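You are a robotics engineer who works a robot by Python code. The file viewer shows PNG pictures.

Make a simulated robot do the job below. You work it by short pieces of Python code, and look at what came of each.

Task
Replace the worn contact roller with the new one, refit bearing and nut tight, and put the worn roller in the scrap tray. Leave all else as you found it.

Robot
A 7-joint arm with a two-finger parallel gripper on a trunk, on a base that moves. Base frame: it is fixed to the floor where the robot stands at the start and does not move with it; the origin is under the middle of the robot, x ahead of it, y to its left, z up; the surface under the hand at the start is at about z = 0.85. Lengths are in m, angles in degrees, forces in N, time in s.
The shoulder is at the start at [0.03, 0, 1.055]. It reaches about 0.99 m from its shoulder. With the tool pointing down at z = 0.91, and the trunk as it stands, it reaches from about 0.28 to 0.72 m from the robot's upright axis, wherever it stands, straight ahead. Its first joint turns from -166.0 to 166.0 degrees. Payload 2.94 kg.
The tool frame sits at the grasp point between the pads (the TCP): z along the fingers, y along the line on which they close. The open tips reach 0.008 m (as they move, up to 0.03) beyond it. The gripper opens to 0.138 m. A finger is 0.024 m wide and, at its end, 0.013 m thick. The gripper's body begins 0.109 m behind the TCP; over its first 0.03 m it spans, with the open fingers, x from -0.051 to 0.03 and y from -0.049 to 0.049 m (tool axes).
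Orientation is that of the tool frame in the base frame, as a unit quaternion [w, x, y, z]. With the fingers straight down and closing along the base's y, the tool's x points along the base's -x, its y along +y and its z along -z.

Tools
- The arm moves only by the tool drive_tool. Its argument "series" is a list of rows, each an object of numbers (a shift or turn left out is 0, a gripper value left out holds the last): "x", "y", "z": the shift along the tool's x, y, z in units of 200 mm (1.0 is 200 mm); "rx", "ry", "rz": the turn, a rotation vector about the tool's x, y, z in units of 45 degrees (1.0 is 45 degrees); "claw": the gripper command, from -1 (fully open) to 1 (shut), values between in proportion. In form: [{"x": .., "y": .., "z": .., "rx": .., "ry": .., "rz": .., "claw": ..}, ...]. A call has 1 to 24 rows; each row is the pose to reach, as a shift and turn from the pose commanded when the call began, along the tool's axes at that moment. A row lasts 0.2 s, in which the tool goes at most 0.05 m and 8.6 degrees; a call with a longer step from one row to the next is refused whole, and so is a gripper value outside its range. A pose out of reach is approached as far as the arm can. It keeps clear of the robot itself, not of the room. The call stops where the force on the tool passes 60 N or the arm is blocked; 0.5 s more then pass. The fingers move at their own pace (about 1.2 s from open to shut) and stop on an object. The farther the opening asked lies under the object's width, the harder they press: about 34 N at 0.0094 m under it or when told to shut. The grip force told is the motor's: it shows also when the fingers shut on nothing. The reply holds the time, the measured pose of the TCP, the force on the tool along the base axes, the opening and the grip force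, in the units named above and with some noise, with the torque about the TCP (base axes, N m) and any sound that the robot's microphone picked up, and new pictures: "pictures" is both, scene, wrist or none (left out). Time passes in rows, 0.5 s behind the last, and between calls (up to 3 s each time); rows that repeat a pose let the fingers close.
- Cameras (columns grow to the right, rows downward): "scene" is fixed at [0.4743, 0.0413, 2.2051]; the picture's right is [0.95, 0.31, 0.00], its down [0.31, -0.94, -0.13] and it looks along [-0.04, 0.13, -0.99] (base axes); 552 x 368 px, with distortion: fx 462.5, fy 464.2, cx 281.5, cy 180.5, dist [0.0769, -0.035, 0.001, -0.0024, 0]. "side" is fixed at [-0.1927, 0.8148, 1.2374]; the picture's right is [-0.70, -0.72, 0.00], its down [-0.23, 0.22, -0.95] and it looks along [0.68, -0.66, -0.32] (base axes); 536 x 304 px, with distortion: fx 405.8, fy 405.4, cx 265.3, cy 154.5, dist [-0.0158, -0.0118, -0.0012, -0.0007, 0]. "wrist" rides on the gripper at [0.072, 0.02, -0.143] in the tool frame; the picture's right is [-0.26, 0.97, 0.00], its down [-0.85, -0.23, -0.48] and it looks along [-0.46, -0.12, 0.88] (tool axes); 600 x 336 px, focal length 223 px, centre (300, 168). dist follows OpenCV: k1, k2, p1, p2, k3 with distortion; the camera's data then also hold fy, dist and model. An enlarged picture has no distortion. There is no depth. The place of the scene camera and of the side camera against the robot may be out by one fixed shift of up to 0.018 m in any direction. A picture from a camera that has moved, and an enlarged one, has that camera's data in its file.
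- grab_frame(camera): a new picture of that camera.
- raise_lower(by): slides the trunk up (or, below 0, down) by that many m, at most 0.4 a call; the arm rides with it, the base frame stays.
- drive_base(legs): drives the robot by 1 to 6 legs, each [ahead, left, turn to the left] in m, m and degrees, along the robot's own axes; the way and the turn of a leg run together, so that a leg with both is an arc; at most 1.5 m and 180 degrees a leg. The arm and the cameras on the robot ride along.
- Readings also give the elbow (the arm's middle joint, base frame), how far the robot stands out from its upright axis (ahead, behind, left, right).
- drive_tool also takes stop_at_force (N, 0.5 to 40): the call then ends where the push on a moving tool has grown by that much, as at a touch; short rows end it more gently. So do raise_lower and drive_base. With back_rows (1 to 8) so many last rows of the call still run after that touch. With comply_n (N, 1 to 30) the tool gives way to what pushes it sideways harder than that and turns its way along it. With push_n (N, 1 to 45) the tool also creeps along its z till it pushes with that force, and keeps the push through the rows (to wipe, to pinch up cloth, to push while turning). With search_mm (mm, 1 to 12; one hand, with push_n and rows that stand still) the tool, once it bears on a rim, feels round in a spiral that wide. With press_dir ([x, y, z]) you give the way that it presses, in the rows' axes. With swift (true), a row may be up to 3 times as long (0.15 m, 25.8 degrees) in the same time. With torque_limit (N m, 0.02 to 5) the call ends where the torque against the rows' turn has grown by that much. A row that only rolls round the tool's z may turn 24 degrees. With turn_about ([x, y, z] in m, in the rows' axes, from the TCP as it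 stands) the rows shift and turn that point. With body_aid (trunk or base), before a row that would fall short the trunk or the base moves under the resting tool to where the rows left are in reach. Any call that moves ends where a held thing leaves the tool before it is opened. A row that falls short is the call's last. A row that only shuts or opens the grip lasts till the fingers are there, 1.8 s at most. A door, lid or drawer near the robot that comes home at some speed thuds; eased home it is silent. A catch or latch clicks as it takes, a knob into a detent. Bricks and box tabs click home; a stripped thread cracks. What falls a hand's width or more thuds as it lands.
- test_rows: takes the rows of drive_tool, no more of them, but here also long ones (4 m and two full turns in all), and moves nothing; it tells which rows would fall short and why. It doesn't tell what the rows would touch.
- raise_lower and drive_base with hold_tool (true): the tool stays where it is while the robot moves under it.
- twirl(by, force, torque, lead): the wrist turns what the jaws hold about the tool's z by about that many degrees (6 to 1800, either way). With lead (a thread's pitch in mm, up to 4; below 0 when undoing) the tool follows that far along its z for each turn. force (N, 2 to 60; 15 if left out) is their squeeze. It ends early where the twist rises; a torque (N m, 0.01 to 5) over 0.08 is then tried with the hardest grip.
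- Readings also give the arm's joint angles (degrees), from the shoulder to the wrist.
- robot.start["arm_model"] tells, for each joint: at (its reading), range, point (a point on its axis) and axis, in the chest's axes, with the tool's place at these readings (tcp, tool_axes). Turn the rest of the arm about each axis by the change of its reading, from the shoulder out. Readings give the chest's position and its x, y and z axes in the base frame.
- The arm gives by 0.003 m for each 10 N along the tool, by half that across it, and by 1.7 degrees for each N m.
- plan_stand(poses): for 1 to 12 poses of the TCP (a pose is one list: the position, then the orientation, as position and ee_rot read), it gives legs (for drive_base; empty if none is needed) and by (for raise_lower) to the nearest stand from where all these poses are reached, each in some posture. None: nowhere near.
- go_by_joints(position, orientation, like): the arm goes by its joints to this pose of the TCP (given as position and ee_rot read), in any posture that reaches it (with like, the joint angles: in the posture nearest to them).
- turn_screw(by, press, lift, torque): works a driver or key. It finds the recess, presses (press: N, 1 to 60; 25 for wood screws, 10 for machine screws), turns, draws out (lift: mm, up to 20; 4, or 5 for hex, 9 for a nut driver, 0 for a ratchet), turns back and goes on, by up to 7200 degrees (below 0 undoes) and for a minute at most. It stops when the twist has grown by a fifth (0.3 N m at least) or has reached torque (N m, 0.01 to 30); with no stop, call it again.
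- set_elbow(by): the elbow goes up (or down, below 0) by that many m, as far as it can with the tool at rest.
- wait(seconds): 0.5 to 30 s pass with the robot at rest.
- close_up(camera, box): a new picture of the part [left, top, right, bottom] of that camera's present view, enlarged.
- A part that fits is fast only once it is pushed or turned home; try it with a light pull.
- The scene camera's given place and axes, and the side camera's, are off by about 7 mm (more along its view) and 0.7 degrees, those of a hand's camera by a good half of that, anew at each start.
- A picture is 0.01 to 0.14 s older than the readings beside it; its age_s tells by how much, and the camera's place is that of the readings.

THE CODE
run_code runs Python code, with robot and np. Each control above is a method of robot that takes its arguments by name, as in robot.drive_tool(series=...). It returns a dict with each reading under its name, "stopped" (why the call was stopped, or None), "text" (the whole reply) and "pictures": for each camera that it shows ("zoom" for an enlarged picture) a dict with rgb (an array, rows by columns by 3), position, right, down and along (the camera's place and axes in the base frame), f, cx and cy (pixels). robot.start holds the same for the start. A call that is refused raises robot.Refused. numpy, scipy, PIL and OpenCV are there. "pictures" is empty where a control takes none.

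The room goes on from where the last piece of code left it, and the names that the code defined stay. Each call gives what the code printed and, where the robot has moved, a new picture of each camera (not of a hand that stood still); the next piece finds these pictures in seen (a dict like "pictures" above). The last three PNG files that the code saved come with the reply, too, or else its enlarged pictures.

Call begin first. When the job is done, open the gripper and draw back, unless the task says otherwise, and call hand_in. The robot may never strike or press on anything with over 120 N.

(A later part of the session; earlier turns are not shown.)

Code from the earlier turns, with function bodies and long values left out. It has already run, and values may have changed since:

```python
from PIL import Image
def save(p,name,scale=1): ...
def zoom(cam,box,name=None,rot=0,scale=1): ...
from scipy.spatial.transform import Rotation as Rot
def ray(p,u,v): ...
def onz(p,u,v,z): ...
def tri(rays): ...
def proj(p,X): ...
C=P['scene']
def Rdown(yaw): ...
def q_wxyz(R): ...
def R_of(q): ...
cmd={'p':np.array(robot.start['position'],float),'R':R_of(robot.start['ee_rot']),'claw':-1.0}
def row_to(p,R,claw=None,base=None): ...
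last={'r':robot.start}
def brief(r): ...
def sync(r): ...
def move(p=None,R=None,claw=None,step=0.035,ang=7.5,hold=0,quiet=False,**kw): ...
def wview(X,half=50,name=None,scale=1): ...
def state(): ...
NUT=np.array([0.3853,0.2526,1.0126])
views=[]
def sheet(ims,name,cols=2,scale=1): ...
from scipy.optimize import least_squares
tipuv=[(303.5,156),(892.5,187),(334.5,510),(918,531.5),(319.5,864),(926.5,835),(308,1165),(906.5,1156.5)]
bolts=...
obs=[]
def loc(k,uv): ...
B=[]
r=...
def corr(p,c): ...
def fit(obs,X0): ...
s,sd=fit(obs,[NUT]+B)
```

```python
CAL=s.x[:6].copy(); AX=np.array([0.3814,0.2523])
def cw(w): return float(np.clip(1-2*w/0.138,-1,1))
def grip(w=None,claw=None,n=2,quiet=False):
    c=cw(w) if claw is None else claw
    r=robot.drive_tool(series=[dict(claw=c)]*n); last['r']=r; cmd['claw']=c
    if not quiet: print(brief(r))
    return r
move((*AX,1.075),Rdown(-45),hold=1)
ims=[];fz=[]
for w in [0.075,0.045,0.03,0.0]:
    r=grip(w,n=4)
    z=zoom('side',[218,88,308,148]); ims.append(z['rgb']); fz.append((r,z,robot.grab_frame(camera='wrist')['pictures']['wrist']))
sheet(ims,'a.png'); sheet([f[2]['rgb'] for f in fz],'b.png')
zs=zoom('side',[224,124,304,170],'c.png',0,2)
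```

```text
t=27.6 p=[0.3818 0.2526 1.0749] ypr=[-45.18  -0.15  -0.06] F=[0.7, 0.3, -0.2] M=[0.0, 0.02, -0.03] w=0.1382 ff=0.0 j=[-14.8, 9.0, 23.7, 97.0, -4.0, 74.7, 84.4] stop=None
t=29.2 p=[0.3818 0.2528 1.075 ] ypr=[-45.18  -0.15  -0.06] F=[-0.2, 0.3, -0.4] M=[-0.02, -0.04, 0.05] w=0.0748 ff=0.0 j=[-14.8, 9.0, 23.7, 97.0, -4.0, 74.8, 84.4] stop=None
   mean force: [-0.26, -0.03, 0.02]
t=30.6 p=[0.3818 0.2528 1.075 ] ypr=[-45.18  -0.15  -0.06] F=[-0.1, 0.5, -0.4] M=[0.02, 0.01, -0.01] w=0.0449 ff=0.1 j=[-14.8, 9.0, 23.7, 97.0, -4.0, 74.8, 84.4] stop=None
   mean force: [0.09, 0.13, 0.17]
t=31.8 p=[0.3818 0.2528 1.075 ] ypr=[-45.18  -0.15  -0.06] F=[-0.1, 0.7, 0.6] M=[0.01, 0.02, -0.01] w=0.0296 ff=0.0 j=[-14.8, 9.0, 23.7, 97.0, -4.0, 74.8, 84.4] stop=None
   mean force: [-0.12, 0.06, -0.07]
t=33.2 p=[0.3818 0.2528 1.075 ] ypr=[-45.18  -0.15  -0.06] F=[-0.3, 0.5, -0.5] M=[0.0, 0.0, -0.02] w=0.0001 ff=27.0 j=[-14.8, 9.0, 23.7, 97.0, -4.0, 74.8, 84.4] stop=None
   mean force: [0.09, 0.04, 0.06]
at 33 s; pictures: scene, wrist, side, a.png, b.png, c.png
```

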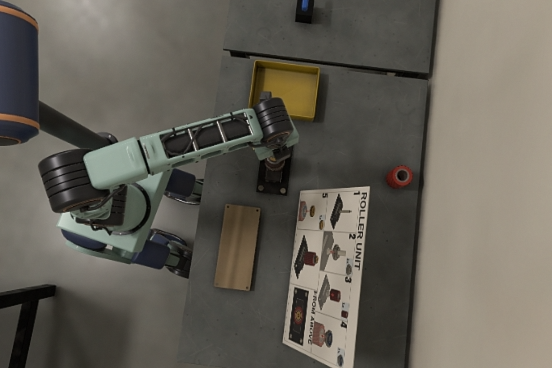

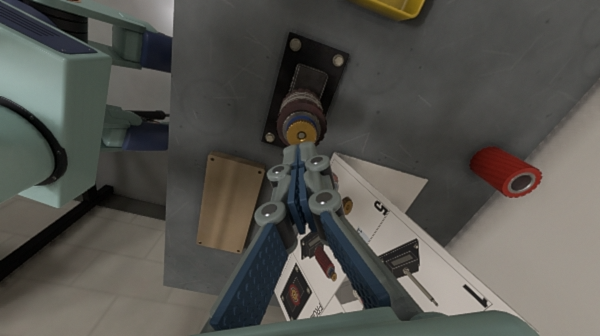

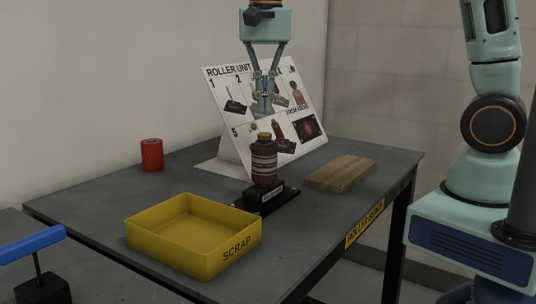

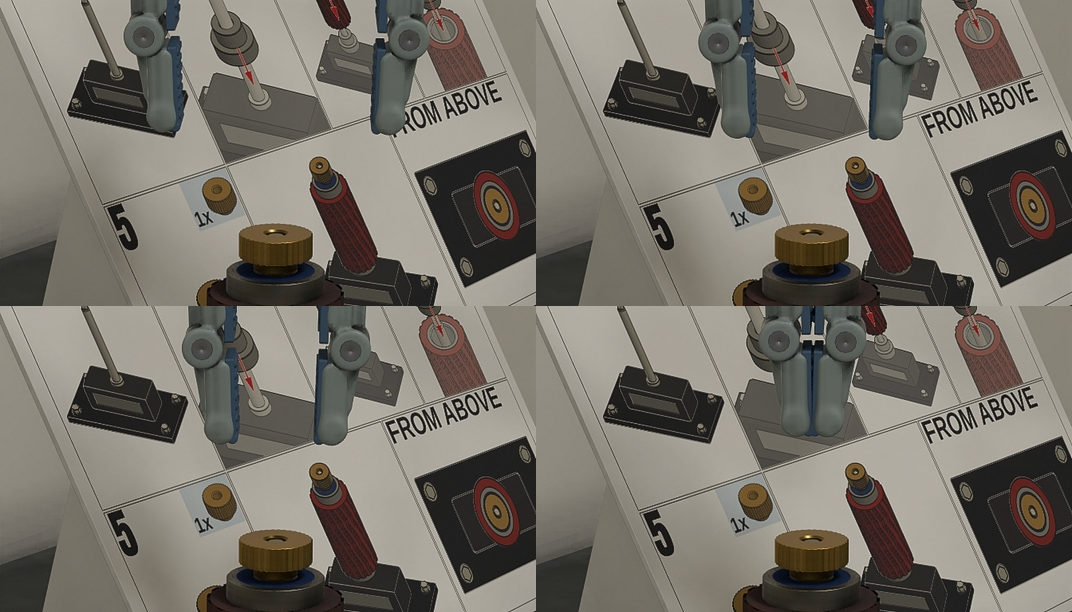

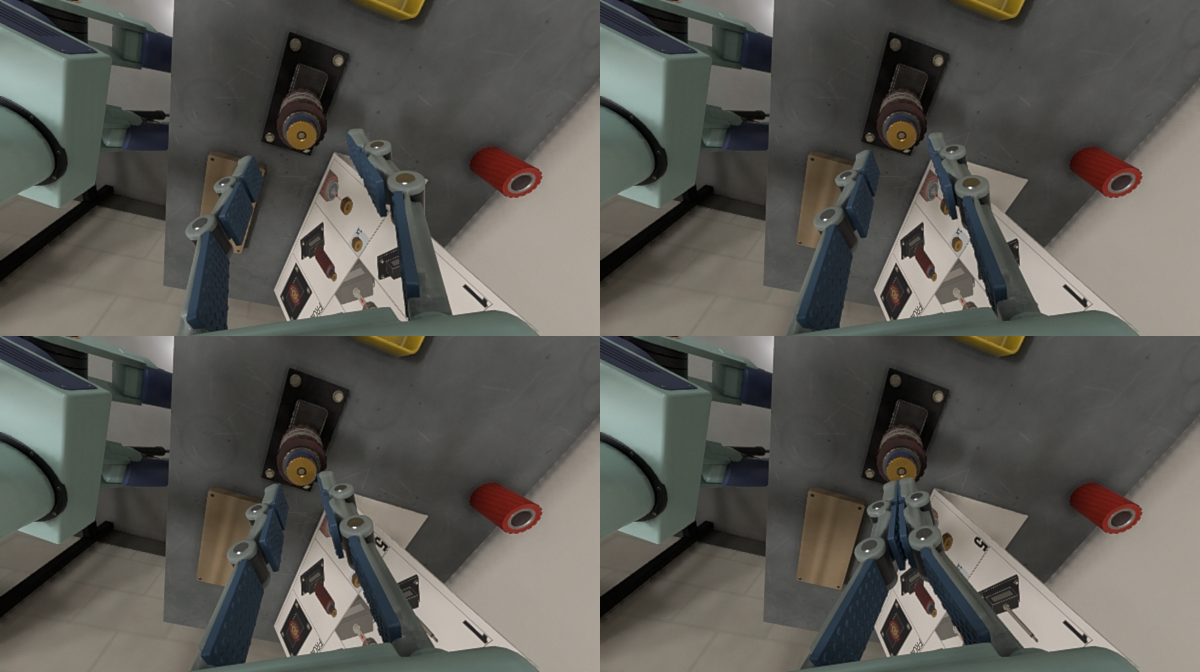

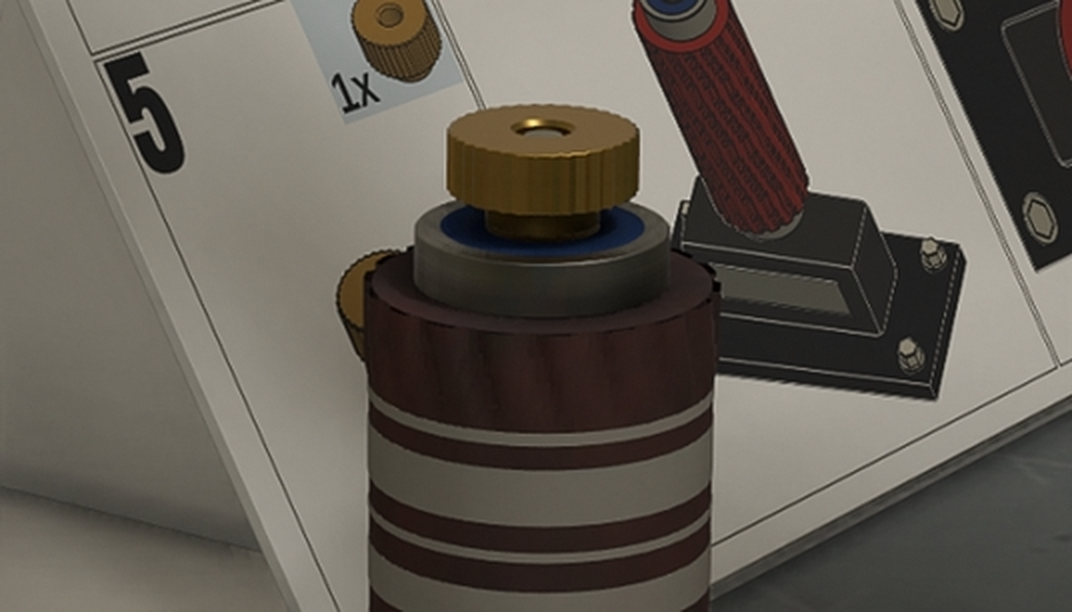

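```python
move((*AX,1.046),Rdown(-45),hold=1)
r=move((*AX,1.028),step=0.001,stop_at_force=3); print(r['text'])
r=state(); print(brief(r))
zoom('side',[224,112,304,158],'a.png',0,2);
```

```text
t=34.0 p=[0.382  0.2521 1.0451] ypr=[-45.18  -0.19  -0.17] F=[1.0, -0.5, 0.7] M=[-0.01, 0.01, 0.0] w=0.0001 ff=27.1 j=[-15.1, 10.3, 23.5, 100.5, -4.6, 70.2, 85.0] stop=None
t=38.0 p=[0.3823 0.2513 1.0289] ypr=[-45.18  -0.15  -0.06] F=[1.1, -0.4, -0.3] M=[0.0, -0.03, 0.01] w=0.0001 ff=27.2 j=[-11.5, 10.9, 27.5, 102.4, -5.6, 68.0, 85.9] stop=stopped in row 18: the force on the tool changed by as much as was asked; the commanded pose now lies on the row's line, as far along as the tool got
time_s: 38.0
position: [0.3823, 0.2513, 1.0289]
ee_rot: [0.001, 0.384, 0.923, -0.001]
wrist_force: [1.1, -0.4, -0.3]
moment: [0.0, -0.03, 0.01]
grip_width: 0.0001
finger_force: 27.2
joint angles: [-11.5, 10.9, 27.5, 102.4, -5.6, 68.0, 85.9]
elbow: [0.1295, 0.0361, 1.402]
joints allow a turn about the tool's z of: [90.0, -310.0]
trunk travel left (down, up): [-0.275, 0.179]
robot x, y, heading: [-0.001, 0.0014, -0.2]
stands out: [0.436, 0.283, 0.34, 0.283]
chest position: [-0.0005, 0.0002, 1.0545]
chest axes: [[1.0, 0.0, 0.0], [0.0, 1.0, 0.0], [0.0, 0.0, 1.0]]
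stopped in row 18: the force on the tool changed by as much as was asked; the commanded pose now lies on the row's line, as far along as the tool got
t=38.5 p=[0.3823 0.2514 1.0289] ypr=[-45.18  -0.15  -0.06] F=[0.6, -0.3, -0.6] M=[0.02, 0.0, 0.02] w=0.0001 ff=27.5 j=[-11.6, 10.9, 27.5, 102.4, -5.7, 68.0, 85.9] stop=None
   mean force: [-0.12, -0.12, 0.29]
at 39 s; pictures: scene, wrist, side, a.png
```

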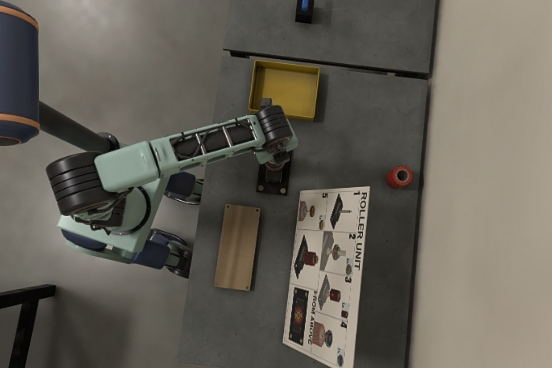

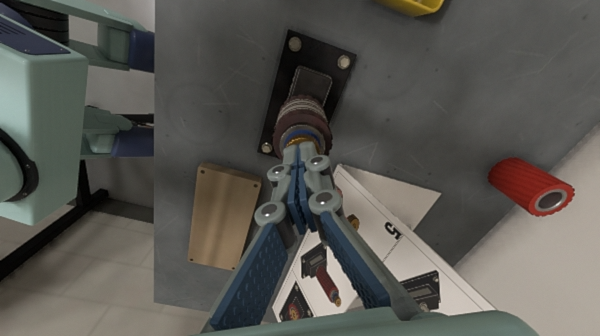

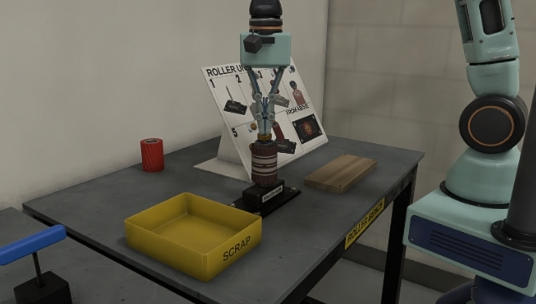

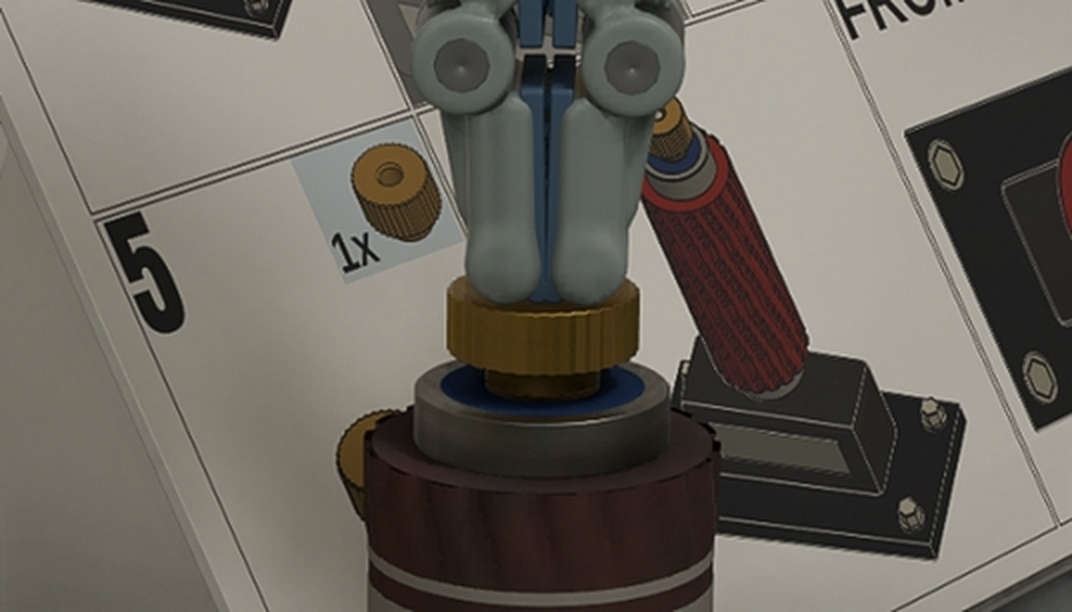

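```python
def fine(p,R,tol=0.0003,atol=0.2,n=4,quiet=False):
    p=np.array(p,float)
    for i in range(n):
        r=last['r']; pm=np.array(r['position']); Rm=R_of(r['ee_rot'])
        e=p-pm; ea=np.degrees((Rm.inv()*R).magnitude())
        if np.abs(e).max()<tol and ea<atol: break
        assert np.linalg.norm(e)<0.01 and ea<5
        row=row_to(p,R,base=(pm,Rm))
        r=robot.drive_tool(series=[row,row]); last['r']=r
        if r['stopped']: print('STOP',r['stopped']); break
    cmd['p'],cmd['R']=p.copy(),R
    if not quiet: print('fine',i,brief(last['r']))
    return last['r']
move((*AX,1.045),Rdown(-45))
grip(0.045,n=3)
fine((*AX,1.045),Rdown(-45))
r=move((*AX,1.0205),step=0.003,stop_at_force=5)
if not r['stopped']: fine((*AX,1.0205),Rdown(-45))
zoom('side',[224,112,304,158],'a.png',0,2); wview((*AX,1.005),40,'b.png',2);
```

```text
t=39.2 p=[0.3811 0.2537 1.0459] ypr=[-44.67  -0.32   0.13] F=[-0.7, 0.6, -0.1] M=[0.03, 0.03, -0.02] w=0.0001 ff=27.3 j=[-11.7, 10.2, 27.6, 100.7, -5.2, 70.3, 85.4] stop=None
t=40.3 p=[0.3806 0.2536 1.0462] ypr=[-44.67  -0.42   0.17] F=[-0.2, 0.1, -0.7] M=[0.0, 0.03, 0.02] w=0.0448 ff=0.0 j=[-11.7, 10.1, 27.6, 100.8, -5.2, 70.3, 85.4] stop=None
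   mean force: [0.22, 0.06, -0.22]
fine 3 t=42.5 p=[0.3814 0.2538 1.0436] ypr=[-44.77   0.21  -0.09] F=[0.6, 0.0, -0.1] M=[0.02, -0.03, 0.0] w=0.0448 ff=0.0 j=[-11.6, 10.6, 27.5, 100.5, -5.0, 70.2, 85.2] stop=None
t=44.7 p=[0.3834 0.2535 1.02  ] ypr=[-44.77   0.21  -0.09] F=[0.3, -1.0, 0.6] M=[-0.01, -0.01, 0.02] w=0.0448 ff=0.0 j=[-12.0, 11.9, 27.2, 103.2, -5.7, 66.4, 85.8] stop=None
fine 3 t=47.0 p=[0.3823 0.2526 1.02  ] ypr=[-44.92   0.57  -0.11] F=[-0.5, 0.0, 0.3] M=[-0.02, 0.0, 0.01] w=0.0448 ff=0.0 j=[-11.8, 11.8, 27.1, 103.1, -5.3, 66.7, 85.4] stop=None
at 47 s; pictures: scene, wrist, side, a.png, b.png
```

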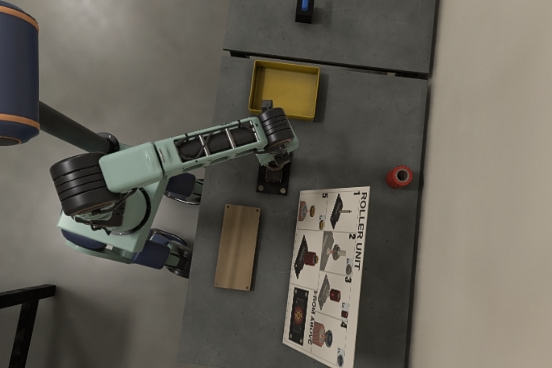

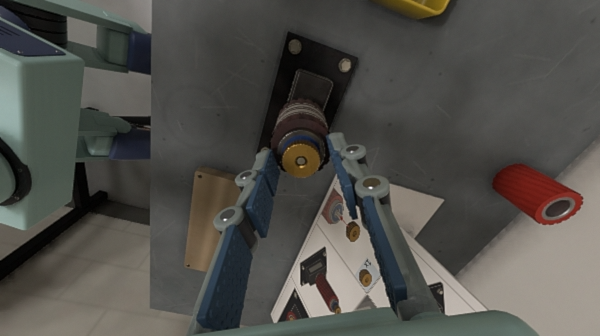

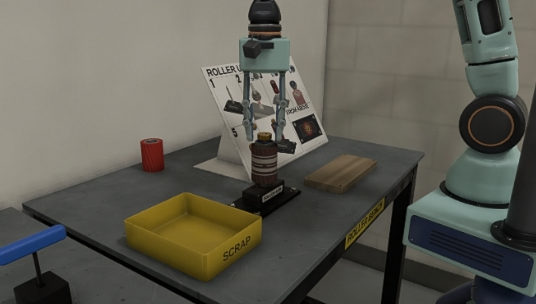

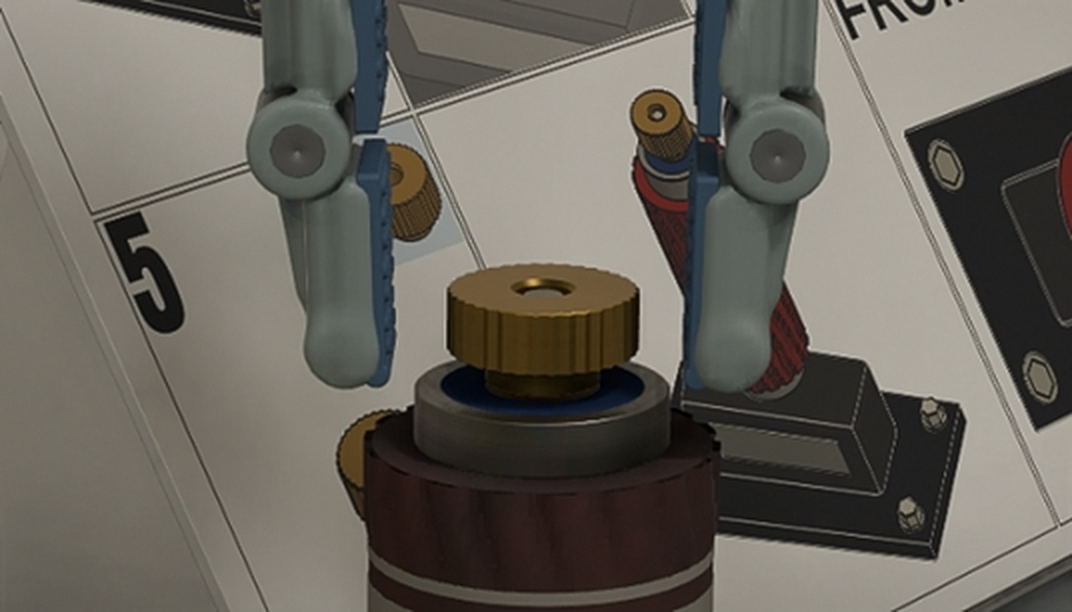

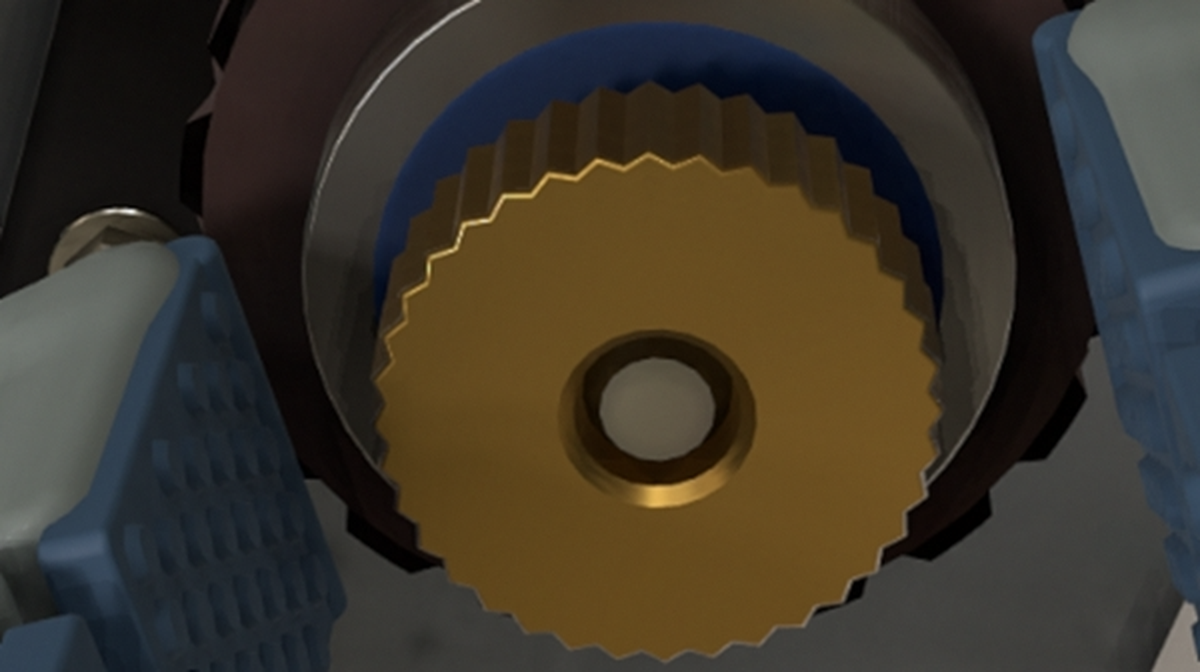

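```python
REF_side=zoom('side',[244,126,284,149]); REF_side2=zoom('side',[224,124,304,200])
r=grip(0.018,n=5)
for k in range(4):
    r=move(None,Rot.from_euler('z',4,degrees=True)*cmd['R'],ang=1.0,torque_limit=1.0)
    if r['stopped']: break
zoom('side',[224,112,304,158],'a.png',0,2); wview((*AX,1.005),40,'b.png',2);
```

```text
t=48.6 p=[0.3816 0.2527 1.0195] ypr=[-44.92   0.53  -0.22] F=[-1.2, -1.9, -0.3] M=[-0.07, 0.04, 0.01] w=0.0289 ff=33.7 j=[-11.8, 11.8, 27.1, 103.1, -5.3, 66.7, 85.4] stop=None
   mean force: [-1.25, -1.09, 0.0]
t=49.9 p=[0.3815 0.2528 1.0194] ypr=[-41.73   0.28  -0.23] F=[-3.9, -1.5, -1.1] M=[0.02, -0.02, -0.34] w=0.0292 ff=34.1 j=[-11.6, 11.8, 27.4, 103.2, -5.6, 66.7, 82.4] stop=None
t=51.0 p=[0.3816 0.2528 1.0194] ypr=[-37.81   0.43  -0.15] F=[-2.7, -0.9, -0.2] M=[0.01, -0.01, -0.27] w=0.0292 ff=33.0 j=[-11.2, 11.9, 27.8, 103.1, -5.6, 66.7, 78.4] stop=None
t=52.7 p=[0.3816 0.2529 1.0194] ypr=[-33.46   0.33  -0.1 ] F=[-0.6, -0.2, -2.4] M=[-0.02, -0.04, -0.24] w=0.0292 ff=33.7 j=[-10.8, 11.8, 28.3, 103.3, -5.7, 66.7, 74.3] stop=None
t=53.8 p=[0.3816 0.2529 1.0194] ypr=[-29.55   0.44  -0.12] F=[0.0, 0.5, -0.2] M=[-0.02, 0.03, -0.24] w=0.0292 ff=33.6 j=[-10.5, 11.9, 28.7, 103.2, -5.8, 66.7, 70.5] stop=None
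at 54 s; pictures: scene, wrist, side, a.png, b.png
```

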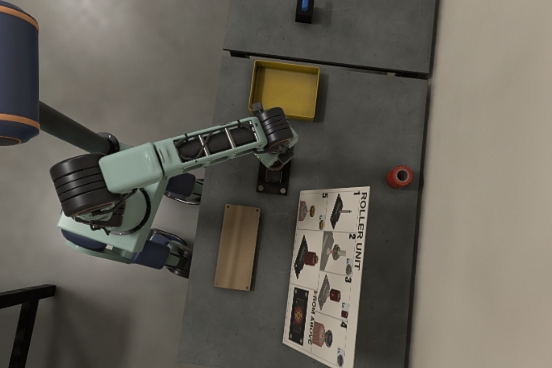

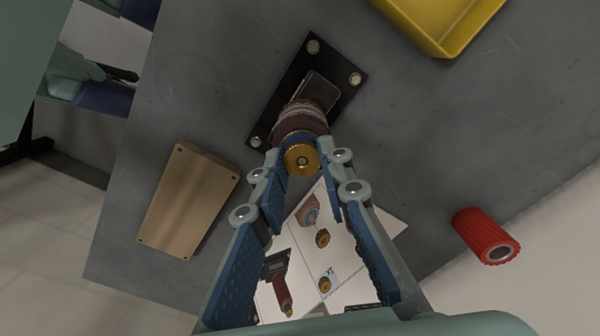

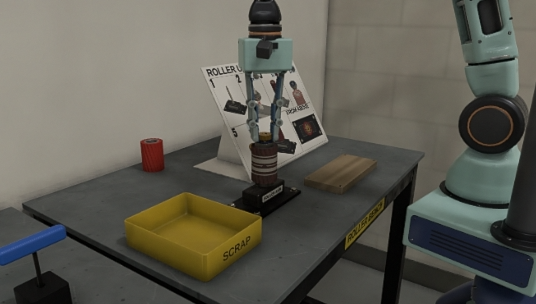

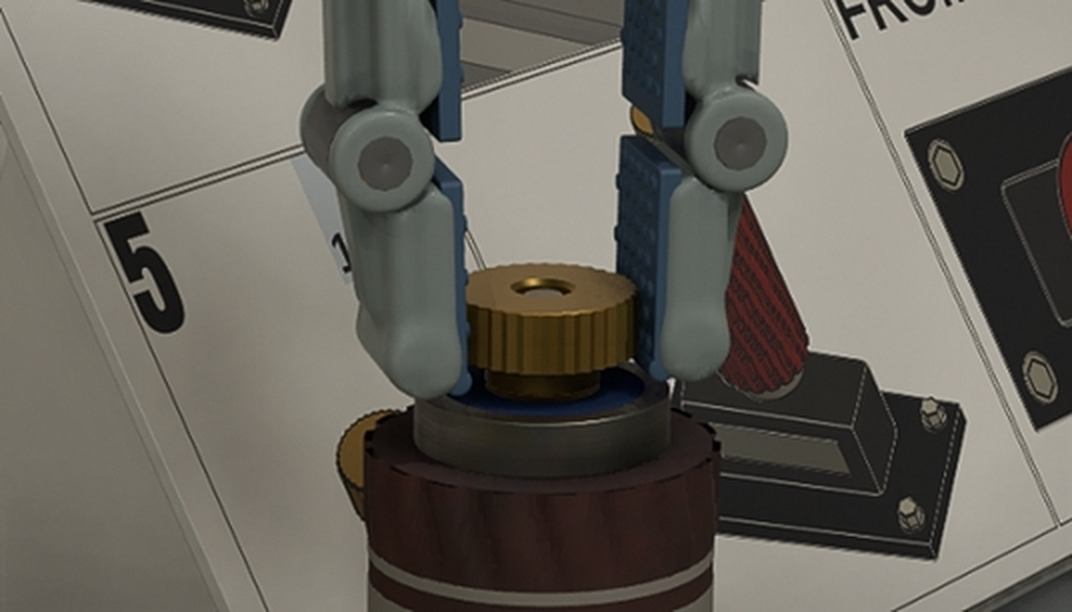

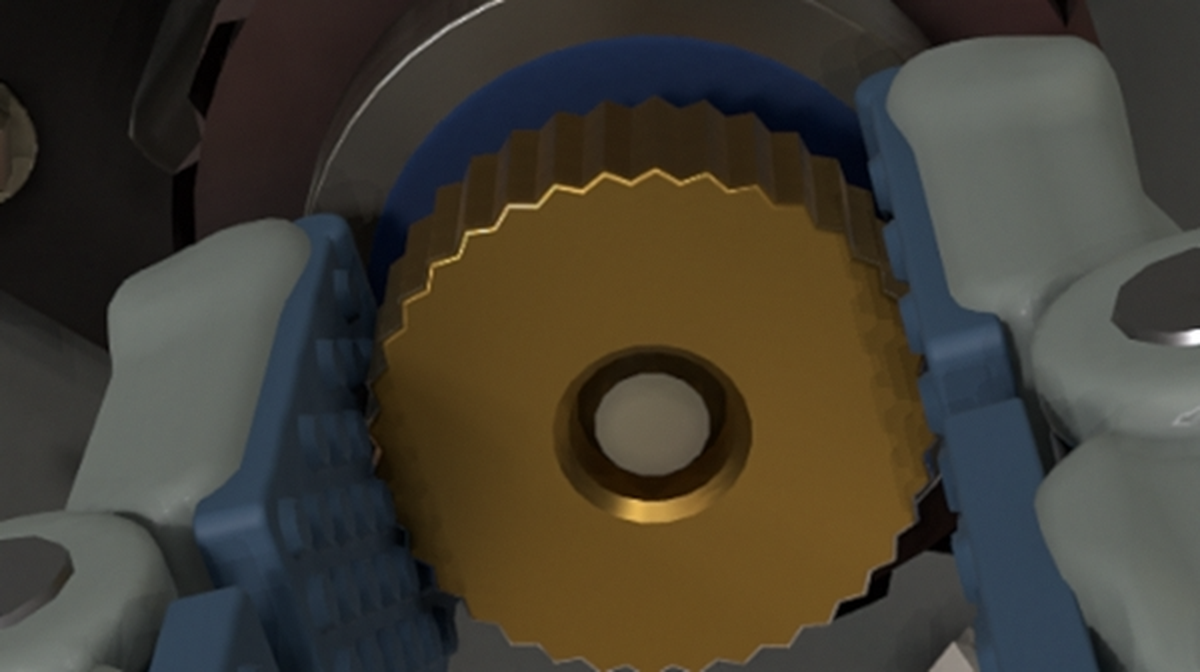

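```python
for k in range(8):
    r=move(cmd['p']+[0,0,0.00004],Rot.from_euler('z',10,degrees=True)*cmd['R'],ang=3.4,torque_limit=1.0)
    if r['stopped']: break
zoom('side',[224,112,304,158],'a.png',0,2); wview((*AX,1.005),40,'b.png',2);
```

```text
t=54.7 p=[0.3817 0.253  1.0194] ypr=[-18.89   0.34  -0.06] F=[-2.2, -1.9, 1.3] M=[0.0, 0.03, -0.08] w=0.0292 ff=33.4 j=[-9.6, 12.1, 29.8, 103.1, -6.2, 66.8, 60.2] stop=None
t=55.5 p=[0.3817 0.2531 1.0195] ypr=[-9.18  0.34 -0.03] F=[0.0, 0.1, -0.6] M=[0.02, 0.02, -0.06] w=0.0292 ff=34.2 j=[-8.7, 12.2, 30.9, 103.1, -6.5, 66.9, 50.8] stop=None
t=56.4 p=[0.3817 0.2532 1.0195] ypr=[1.03 0.46 0.  ] F=[0.5, 2.7, -0.2] M=[-0.03, -0.02, 0.0] w=0.0292 ff=33.6 j=[-7.7, 12.2, 32.0, 103.2, -6.7, 66.8, 40.8] stop=None
t=57.3 p=[0.3816 0.2528 1.0188] ypr=[10.67  0.34  0.03] F=[-1.2, 2.6, 0.5] M=[0.03, -0.03, -0.04] w=0.0292 ff=33.9 j=[-6.8, 12.4, 33.1, 103.1, -7.1, 66.9, 31.4] stop=None
t=58.2 p=[0.3816 0.2529 1.0189] ypr=[21.32  0.43  0.2 ] F=[-1.4, 3.8, 0.7] M=[-0.18, -0.07, -0.03] w=0.0292 ff=33.5 j=[-5.8, 12.6, 34.3, 103.1, -7.3, 66.9, 21.1] stop=None
t=59.0 p=[0.3815 0.253  1.0189] ypr=[30.85  0.41  0.23] F=[-1.3, 2.4, -1.0] M=[0.01, -0.06, -0.06] w=0.0292 ff=33.9 j=[-4.9, 12.7, 35.4, 103.1, -7.7, 66.9, 11.9] stop=None
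t=59.9 p=[0.3814 0.2531 1.0189] ypr=[40.6   0.32  0.12] F=[-0.9, 3.2, -0.7] M=[0.03, -0.04, -0.04] w=0.0292 ff=33.5 j=[-3.9, 12.8, 36.6, 103.1, -8.0, 67.0, 2.3] stop=None
t=60.7 p=[0.3814 0.2532 1.019 ] ypr=[50.82  0.16  0.2 ] F=[-1.5, 2.6, 0.3] M=[0.01, -0.01, -0.01] w=0.0292 ff=33.4 j=[-2.9, 13.0, 37.8, 103.1, -8.4, 67.0, -7.4] stop=None
at 61 s; pictures: scene, wrist, side, a.png, b.png
```

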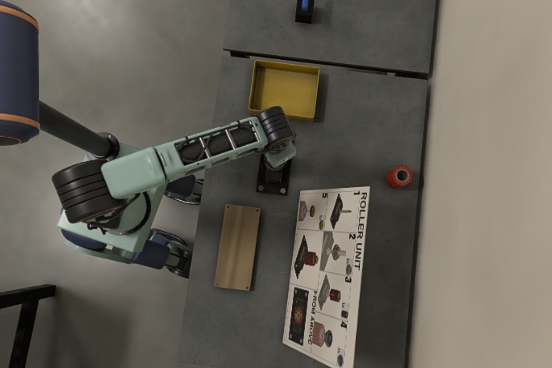

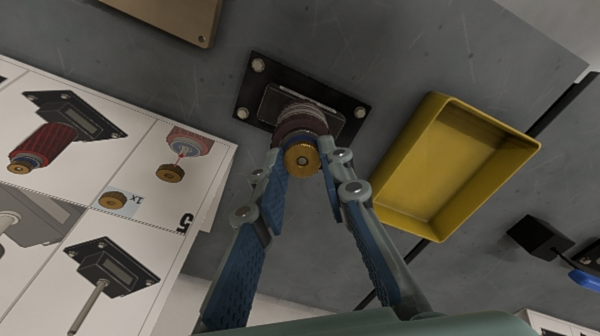

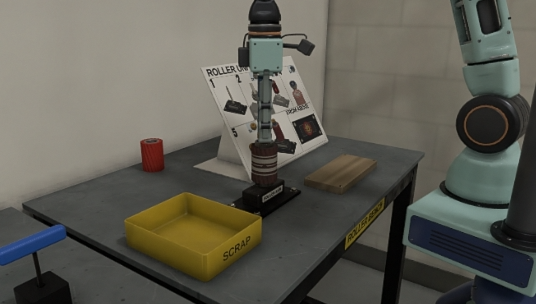

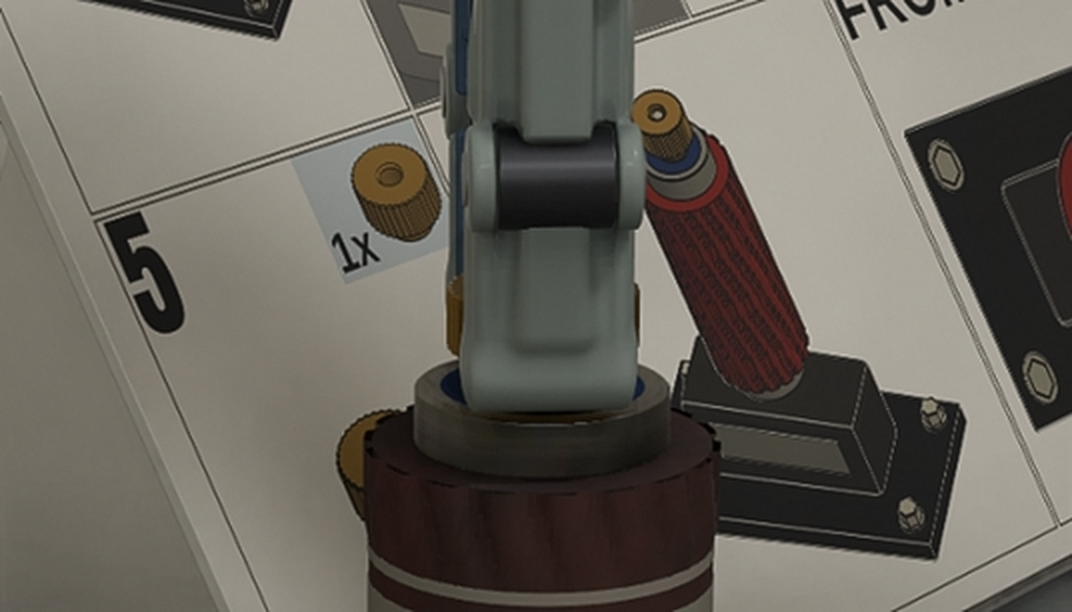

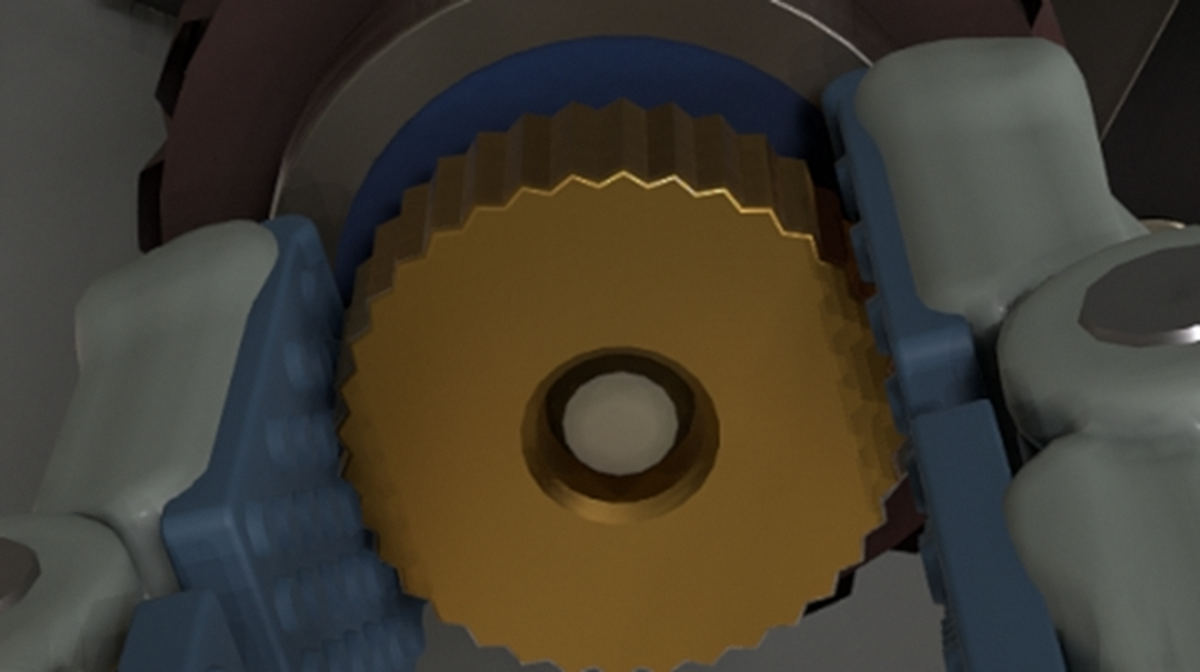

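```python
r=robot.twirl(by=-720,force=15,lead=-1.25); print(r['text']); sync(r)
zoom('side',[224,112,304,158],'a.png',0,2); wview((*AX,1.005),40,'b.png',2);
```

```text
time_s: 107.8
position: [0.3801, 0.2523, 1.0217]
ee_rot: [0.004, 0.903, 0.431, 0.003]
wrist_force: [-0.7, 0.3, 0.3]
mean force: [0.12, 0.14, -0.03]
moment: [-0.02, -0.03, 0.0]
grip_width: 0.0435
finger_force: 0.0
joint angles: [24.3, 27.9, 78.4, 103.6, -29.2, 72.7, -168.9]
elbow: [0.205, -0.0398, 1.3688]
trunk travel left (down, up): [-0.275, 0.178]
robot x, y, heading: [-0.001, 0.0014, -0.2]
stands out: [0.463, 0.283, 0.318, 0.283]
chest position: [-0.0005, 0.0002, 1.0552]
chest axes: [[1.0, 0.0, 0.0], [0.0, 1.0, 0.0], [0.0, 0.0, 1.0]]
fingers rolled: -720.0
strokes: 5
at 108 s; pictures: scene, wrist, side, a.png, b.png
```

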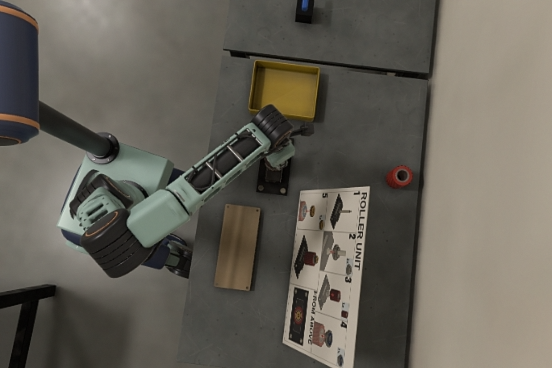

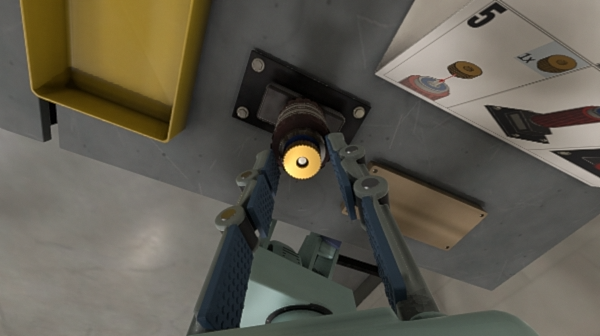

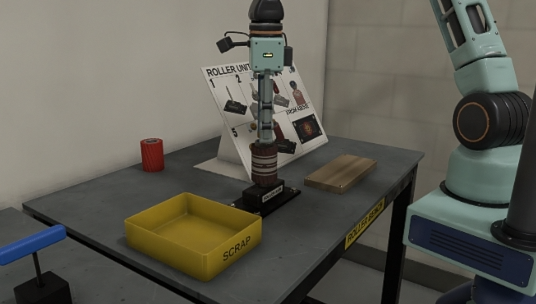

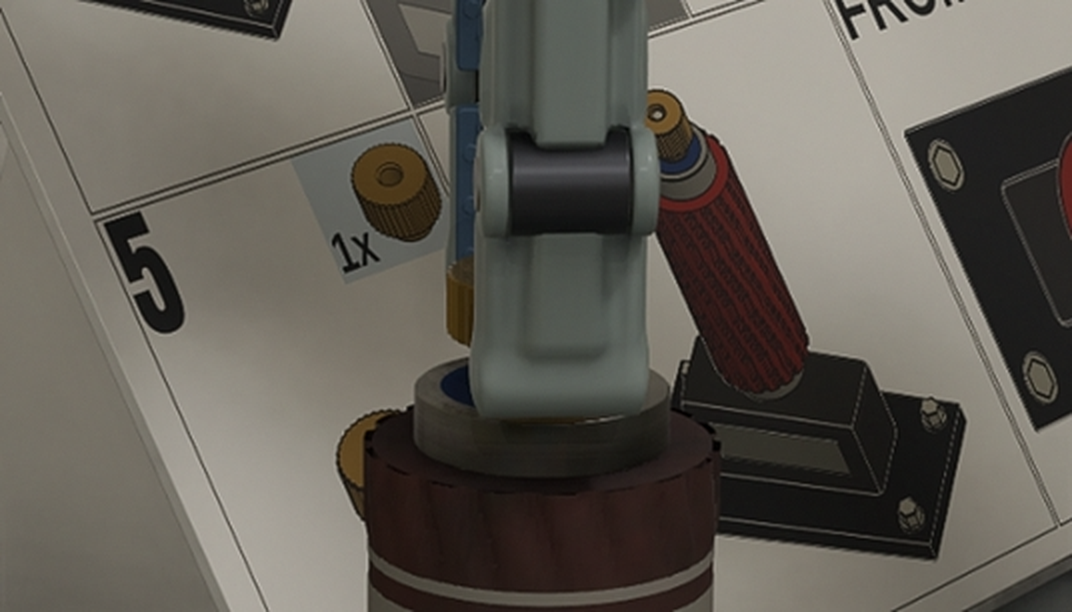

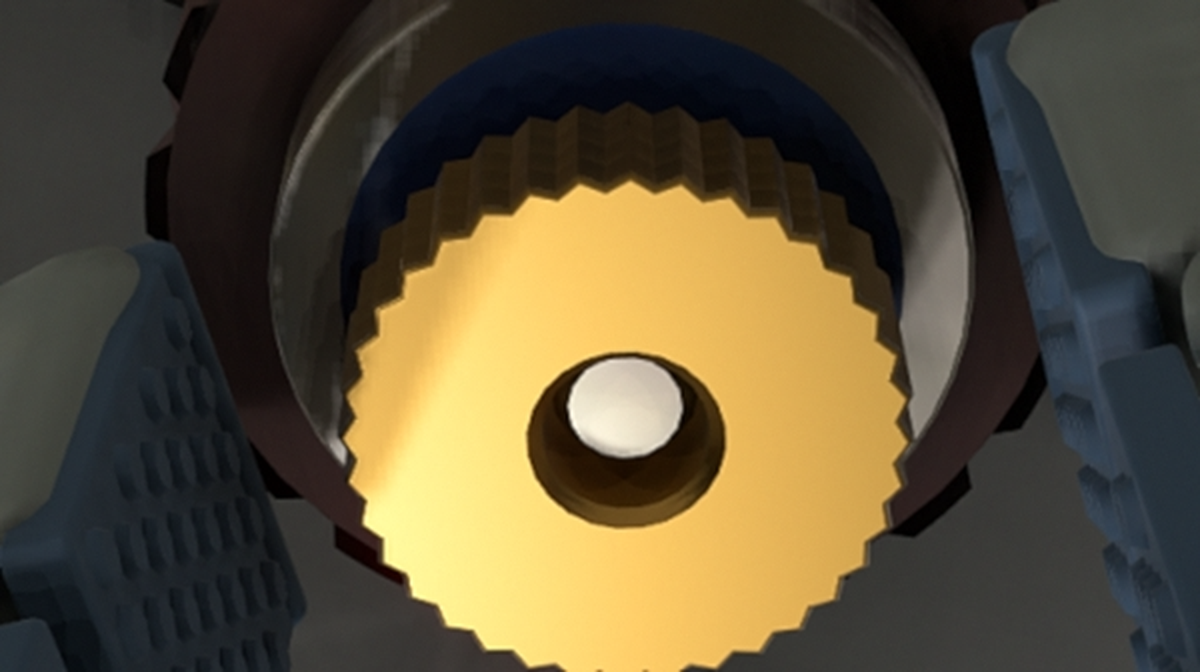

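```python
def yaw_now(): return (cmd['R']*Rdown(0).inv()).as_euler('ZYX',degrees=True)[0]
def roll(by,p=None,**kw):
    y0=yaw_now(); n=int(np.ceil(abs(by)/150))
    for i in range(1,n+1): r=move(p,Rdown(y0+by*i/n),ang=8.4,quiet=(i<n),**kw)
    return r
print(yaw_now())
roll(-45-(yaw_now()+360),p=(*AX,1.023),hold=2)
zoom('side',[224,112,304,158],'a.png',0,2)
r=robot.twirl(by=-1440,force=15,lead=-1.25); print(r['text']); sync(r)
zoom('side',[224,112,304,158],'b.png',0,2); wview((*AX,1.01),40,'c.png',2);
```

```text
-128.96935780439426
t=115.7 p=[0.3818 0.2522 1.0247] ypr=[-4.503e+01  3.600e-01 -3.000e-02] F=[0.2, 0.3, 0.3] M=[0.04, -0.03, 0.04] w=0.0435 ff=0.1 j=[-11.5, 11.5, 27.4, 102.9, -5.4, 67.0, 85.6] stop=None
   mean force: [-0.01, -0.11, 0.23]
time_s: 149.9
position: [0.3821, 0.253, 1.0303]
ee_rot: [0.001, 0.841, 0.54, 0.001]
wrist_force: [1.1, 0.2, 0.7]
moment: [-0.01, 0.04, 0.02]
grip_width: 0.0293
finger_force: 34.2
joint angles: [26.2, 45.0, 94.8, 102.6, -45.4, 84.4, -169.3]
elbow: [0.2733, -0.0827, 1.3087]
trunk travel left (down, up): [-0.276, 0.177]
robot x, y, heading: [-0.001, 0.0014, -0.2]
stands out: [0.451, 0.283, 0.334, 0.283]
chest position: [-0.0002, -0.0003, 1.0563]
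chest axes: [[1.0, 0.0, 0.0], [0.0, 1.0, 0.0], [0.0, 0.0, 1.0]]
fingers rolled: -650.0
strokes: 4
stopped: it has come off its thread and is still held
at 150 s; pictures: scene, wrist, side, a.png, b.png, c.png
```

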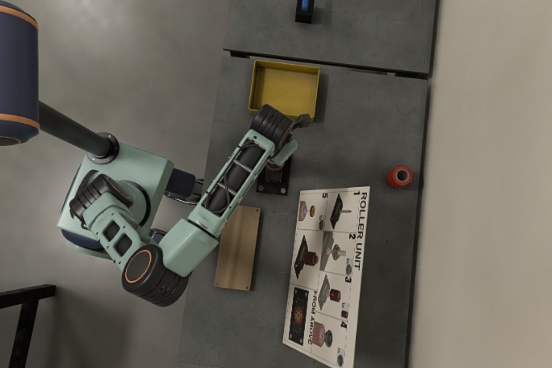

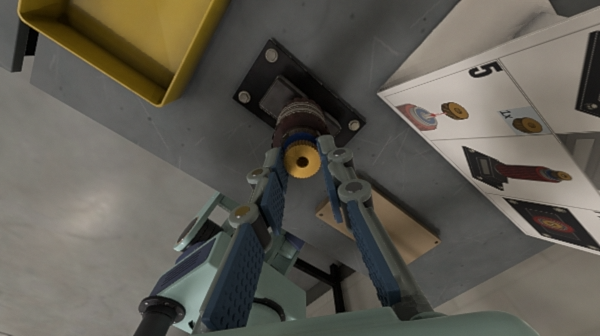

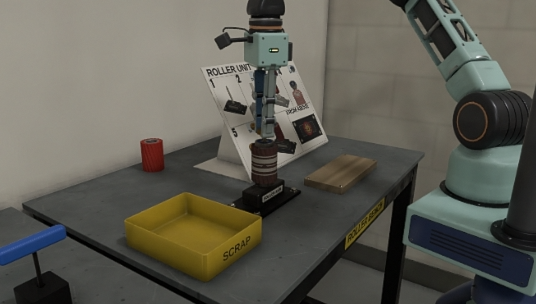

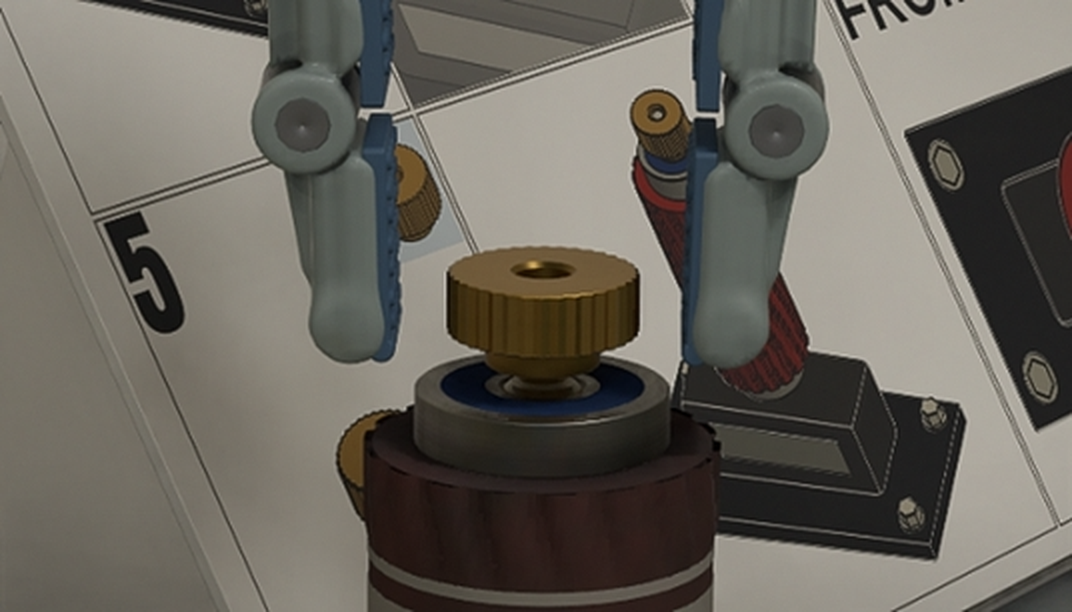

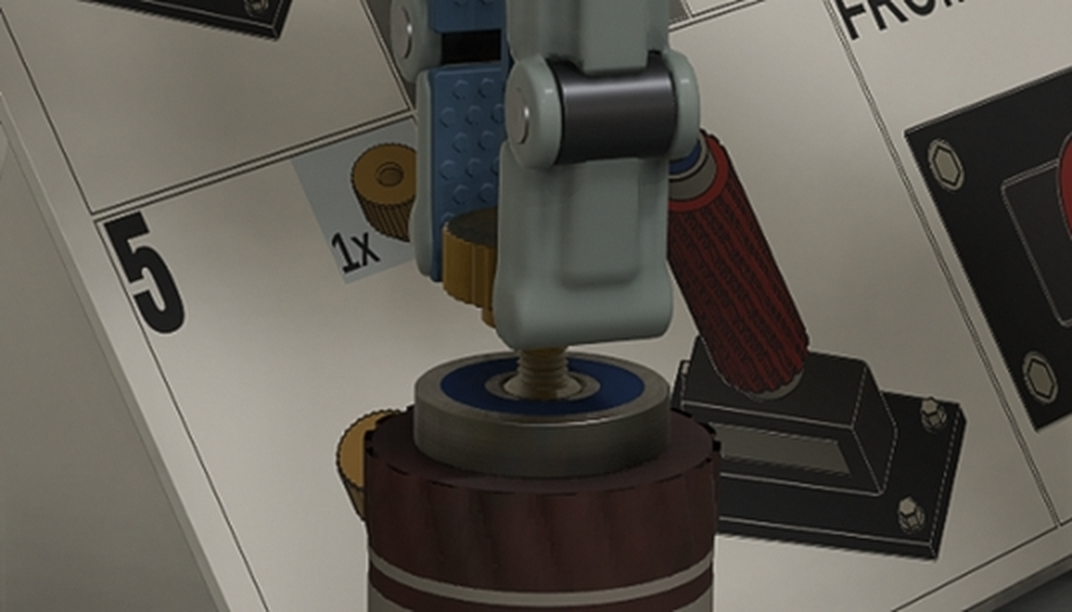

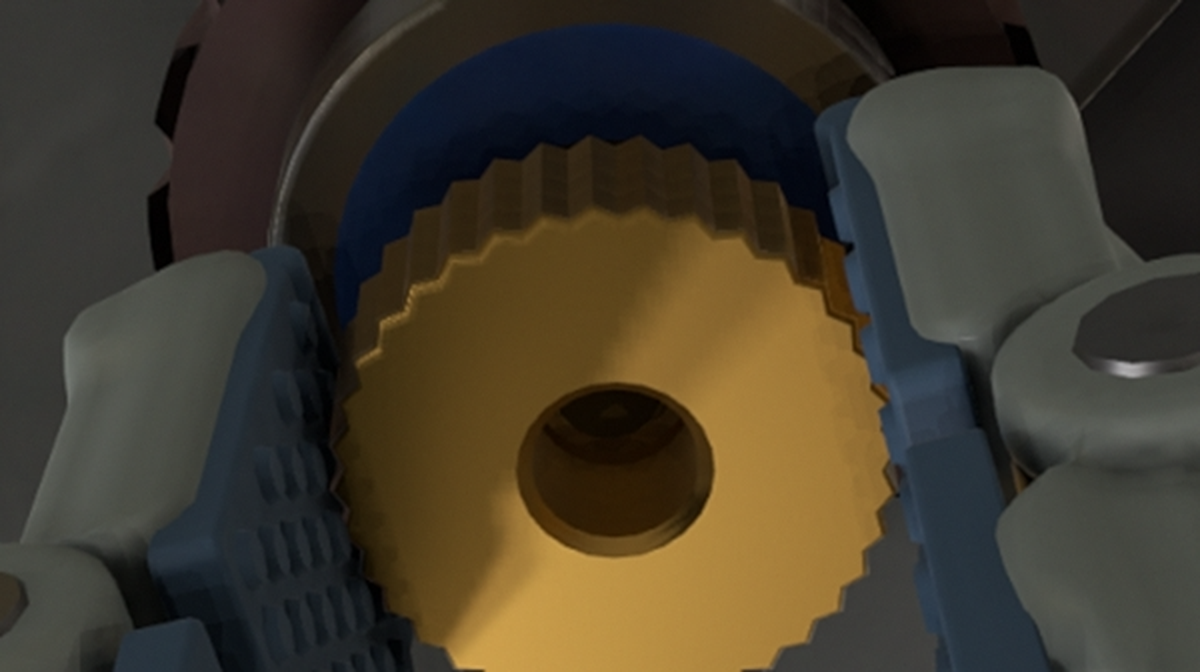

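```python
r=move(cmd['p']+[0,0,0.02],step=0.002,stop_at_force=6)
if not r['stopped']:
    move((*AX,1.075))
    print(yaw_now())
    roll(-45-(yaw_now()+360),hold=2)
zoom('side',[224,100,304,158],'a.png',0,2)
pb=zoom('scene',[195,195,285,300],'b.png',0,2)
```

```text
t=152.4 p=[0.3793 0.2529 1.0507] ypr=[-114.65    0.17    0.38] F=[0.1, -0.4, -1.4] M=[0.0, 0.0, -0.04] w=0.0293 ff=34.0 j=[26.0, 46.9, 98.6, 100.6, -46.6, 88.9, -167.9] stop=None
t=153.1 p=[0.3802 0.2529 1.0767] ypr=[-114.75    0.17    0.38] F=[-0.3, -0.6, -1.4] M=[-0.03, 0.01, -0.05] w=0.0293 ff=34.2 j=[26.1, 45.5, 100.1, 97.5, -45.0, 91.8, -169.0] stop=None
-114.59150067326776
t=161.5 p=[0.3788 0.252  1.076 ] ypr=[-44.92  -0.12   0.3 ] F=[-0.3, 1.0, -0.6] M=[0.03, -0.03, 0.0] w=0.0293 ff=33.6 j=[1.0, 10.1, 42.0, 97.7, -7.2, 74.7, 87.2] stop=None
   mean force: [0.15, 0.3, -0.68]
at 162 s; pictures: scene, wrist, side, a.png, b.png
```

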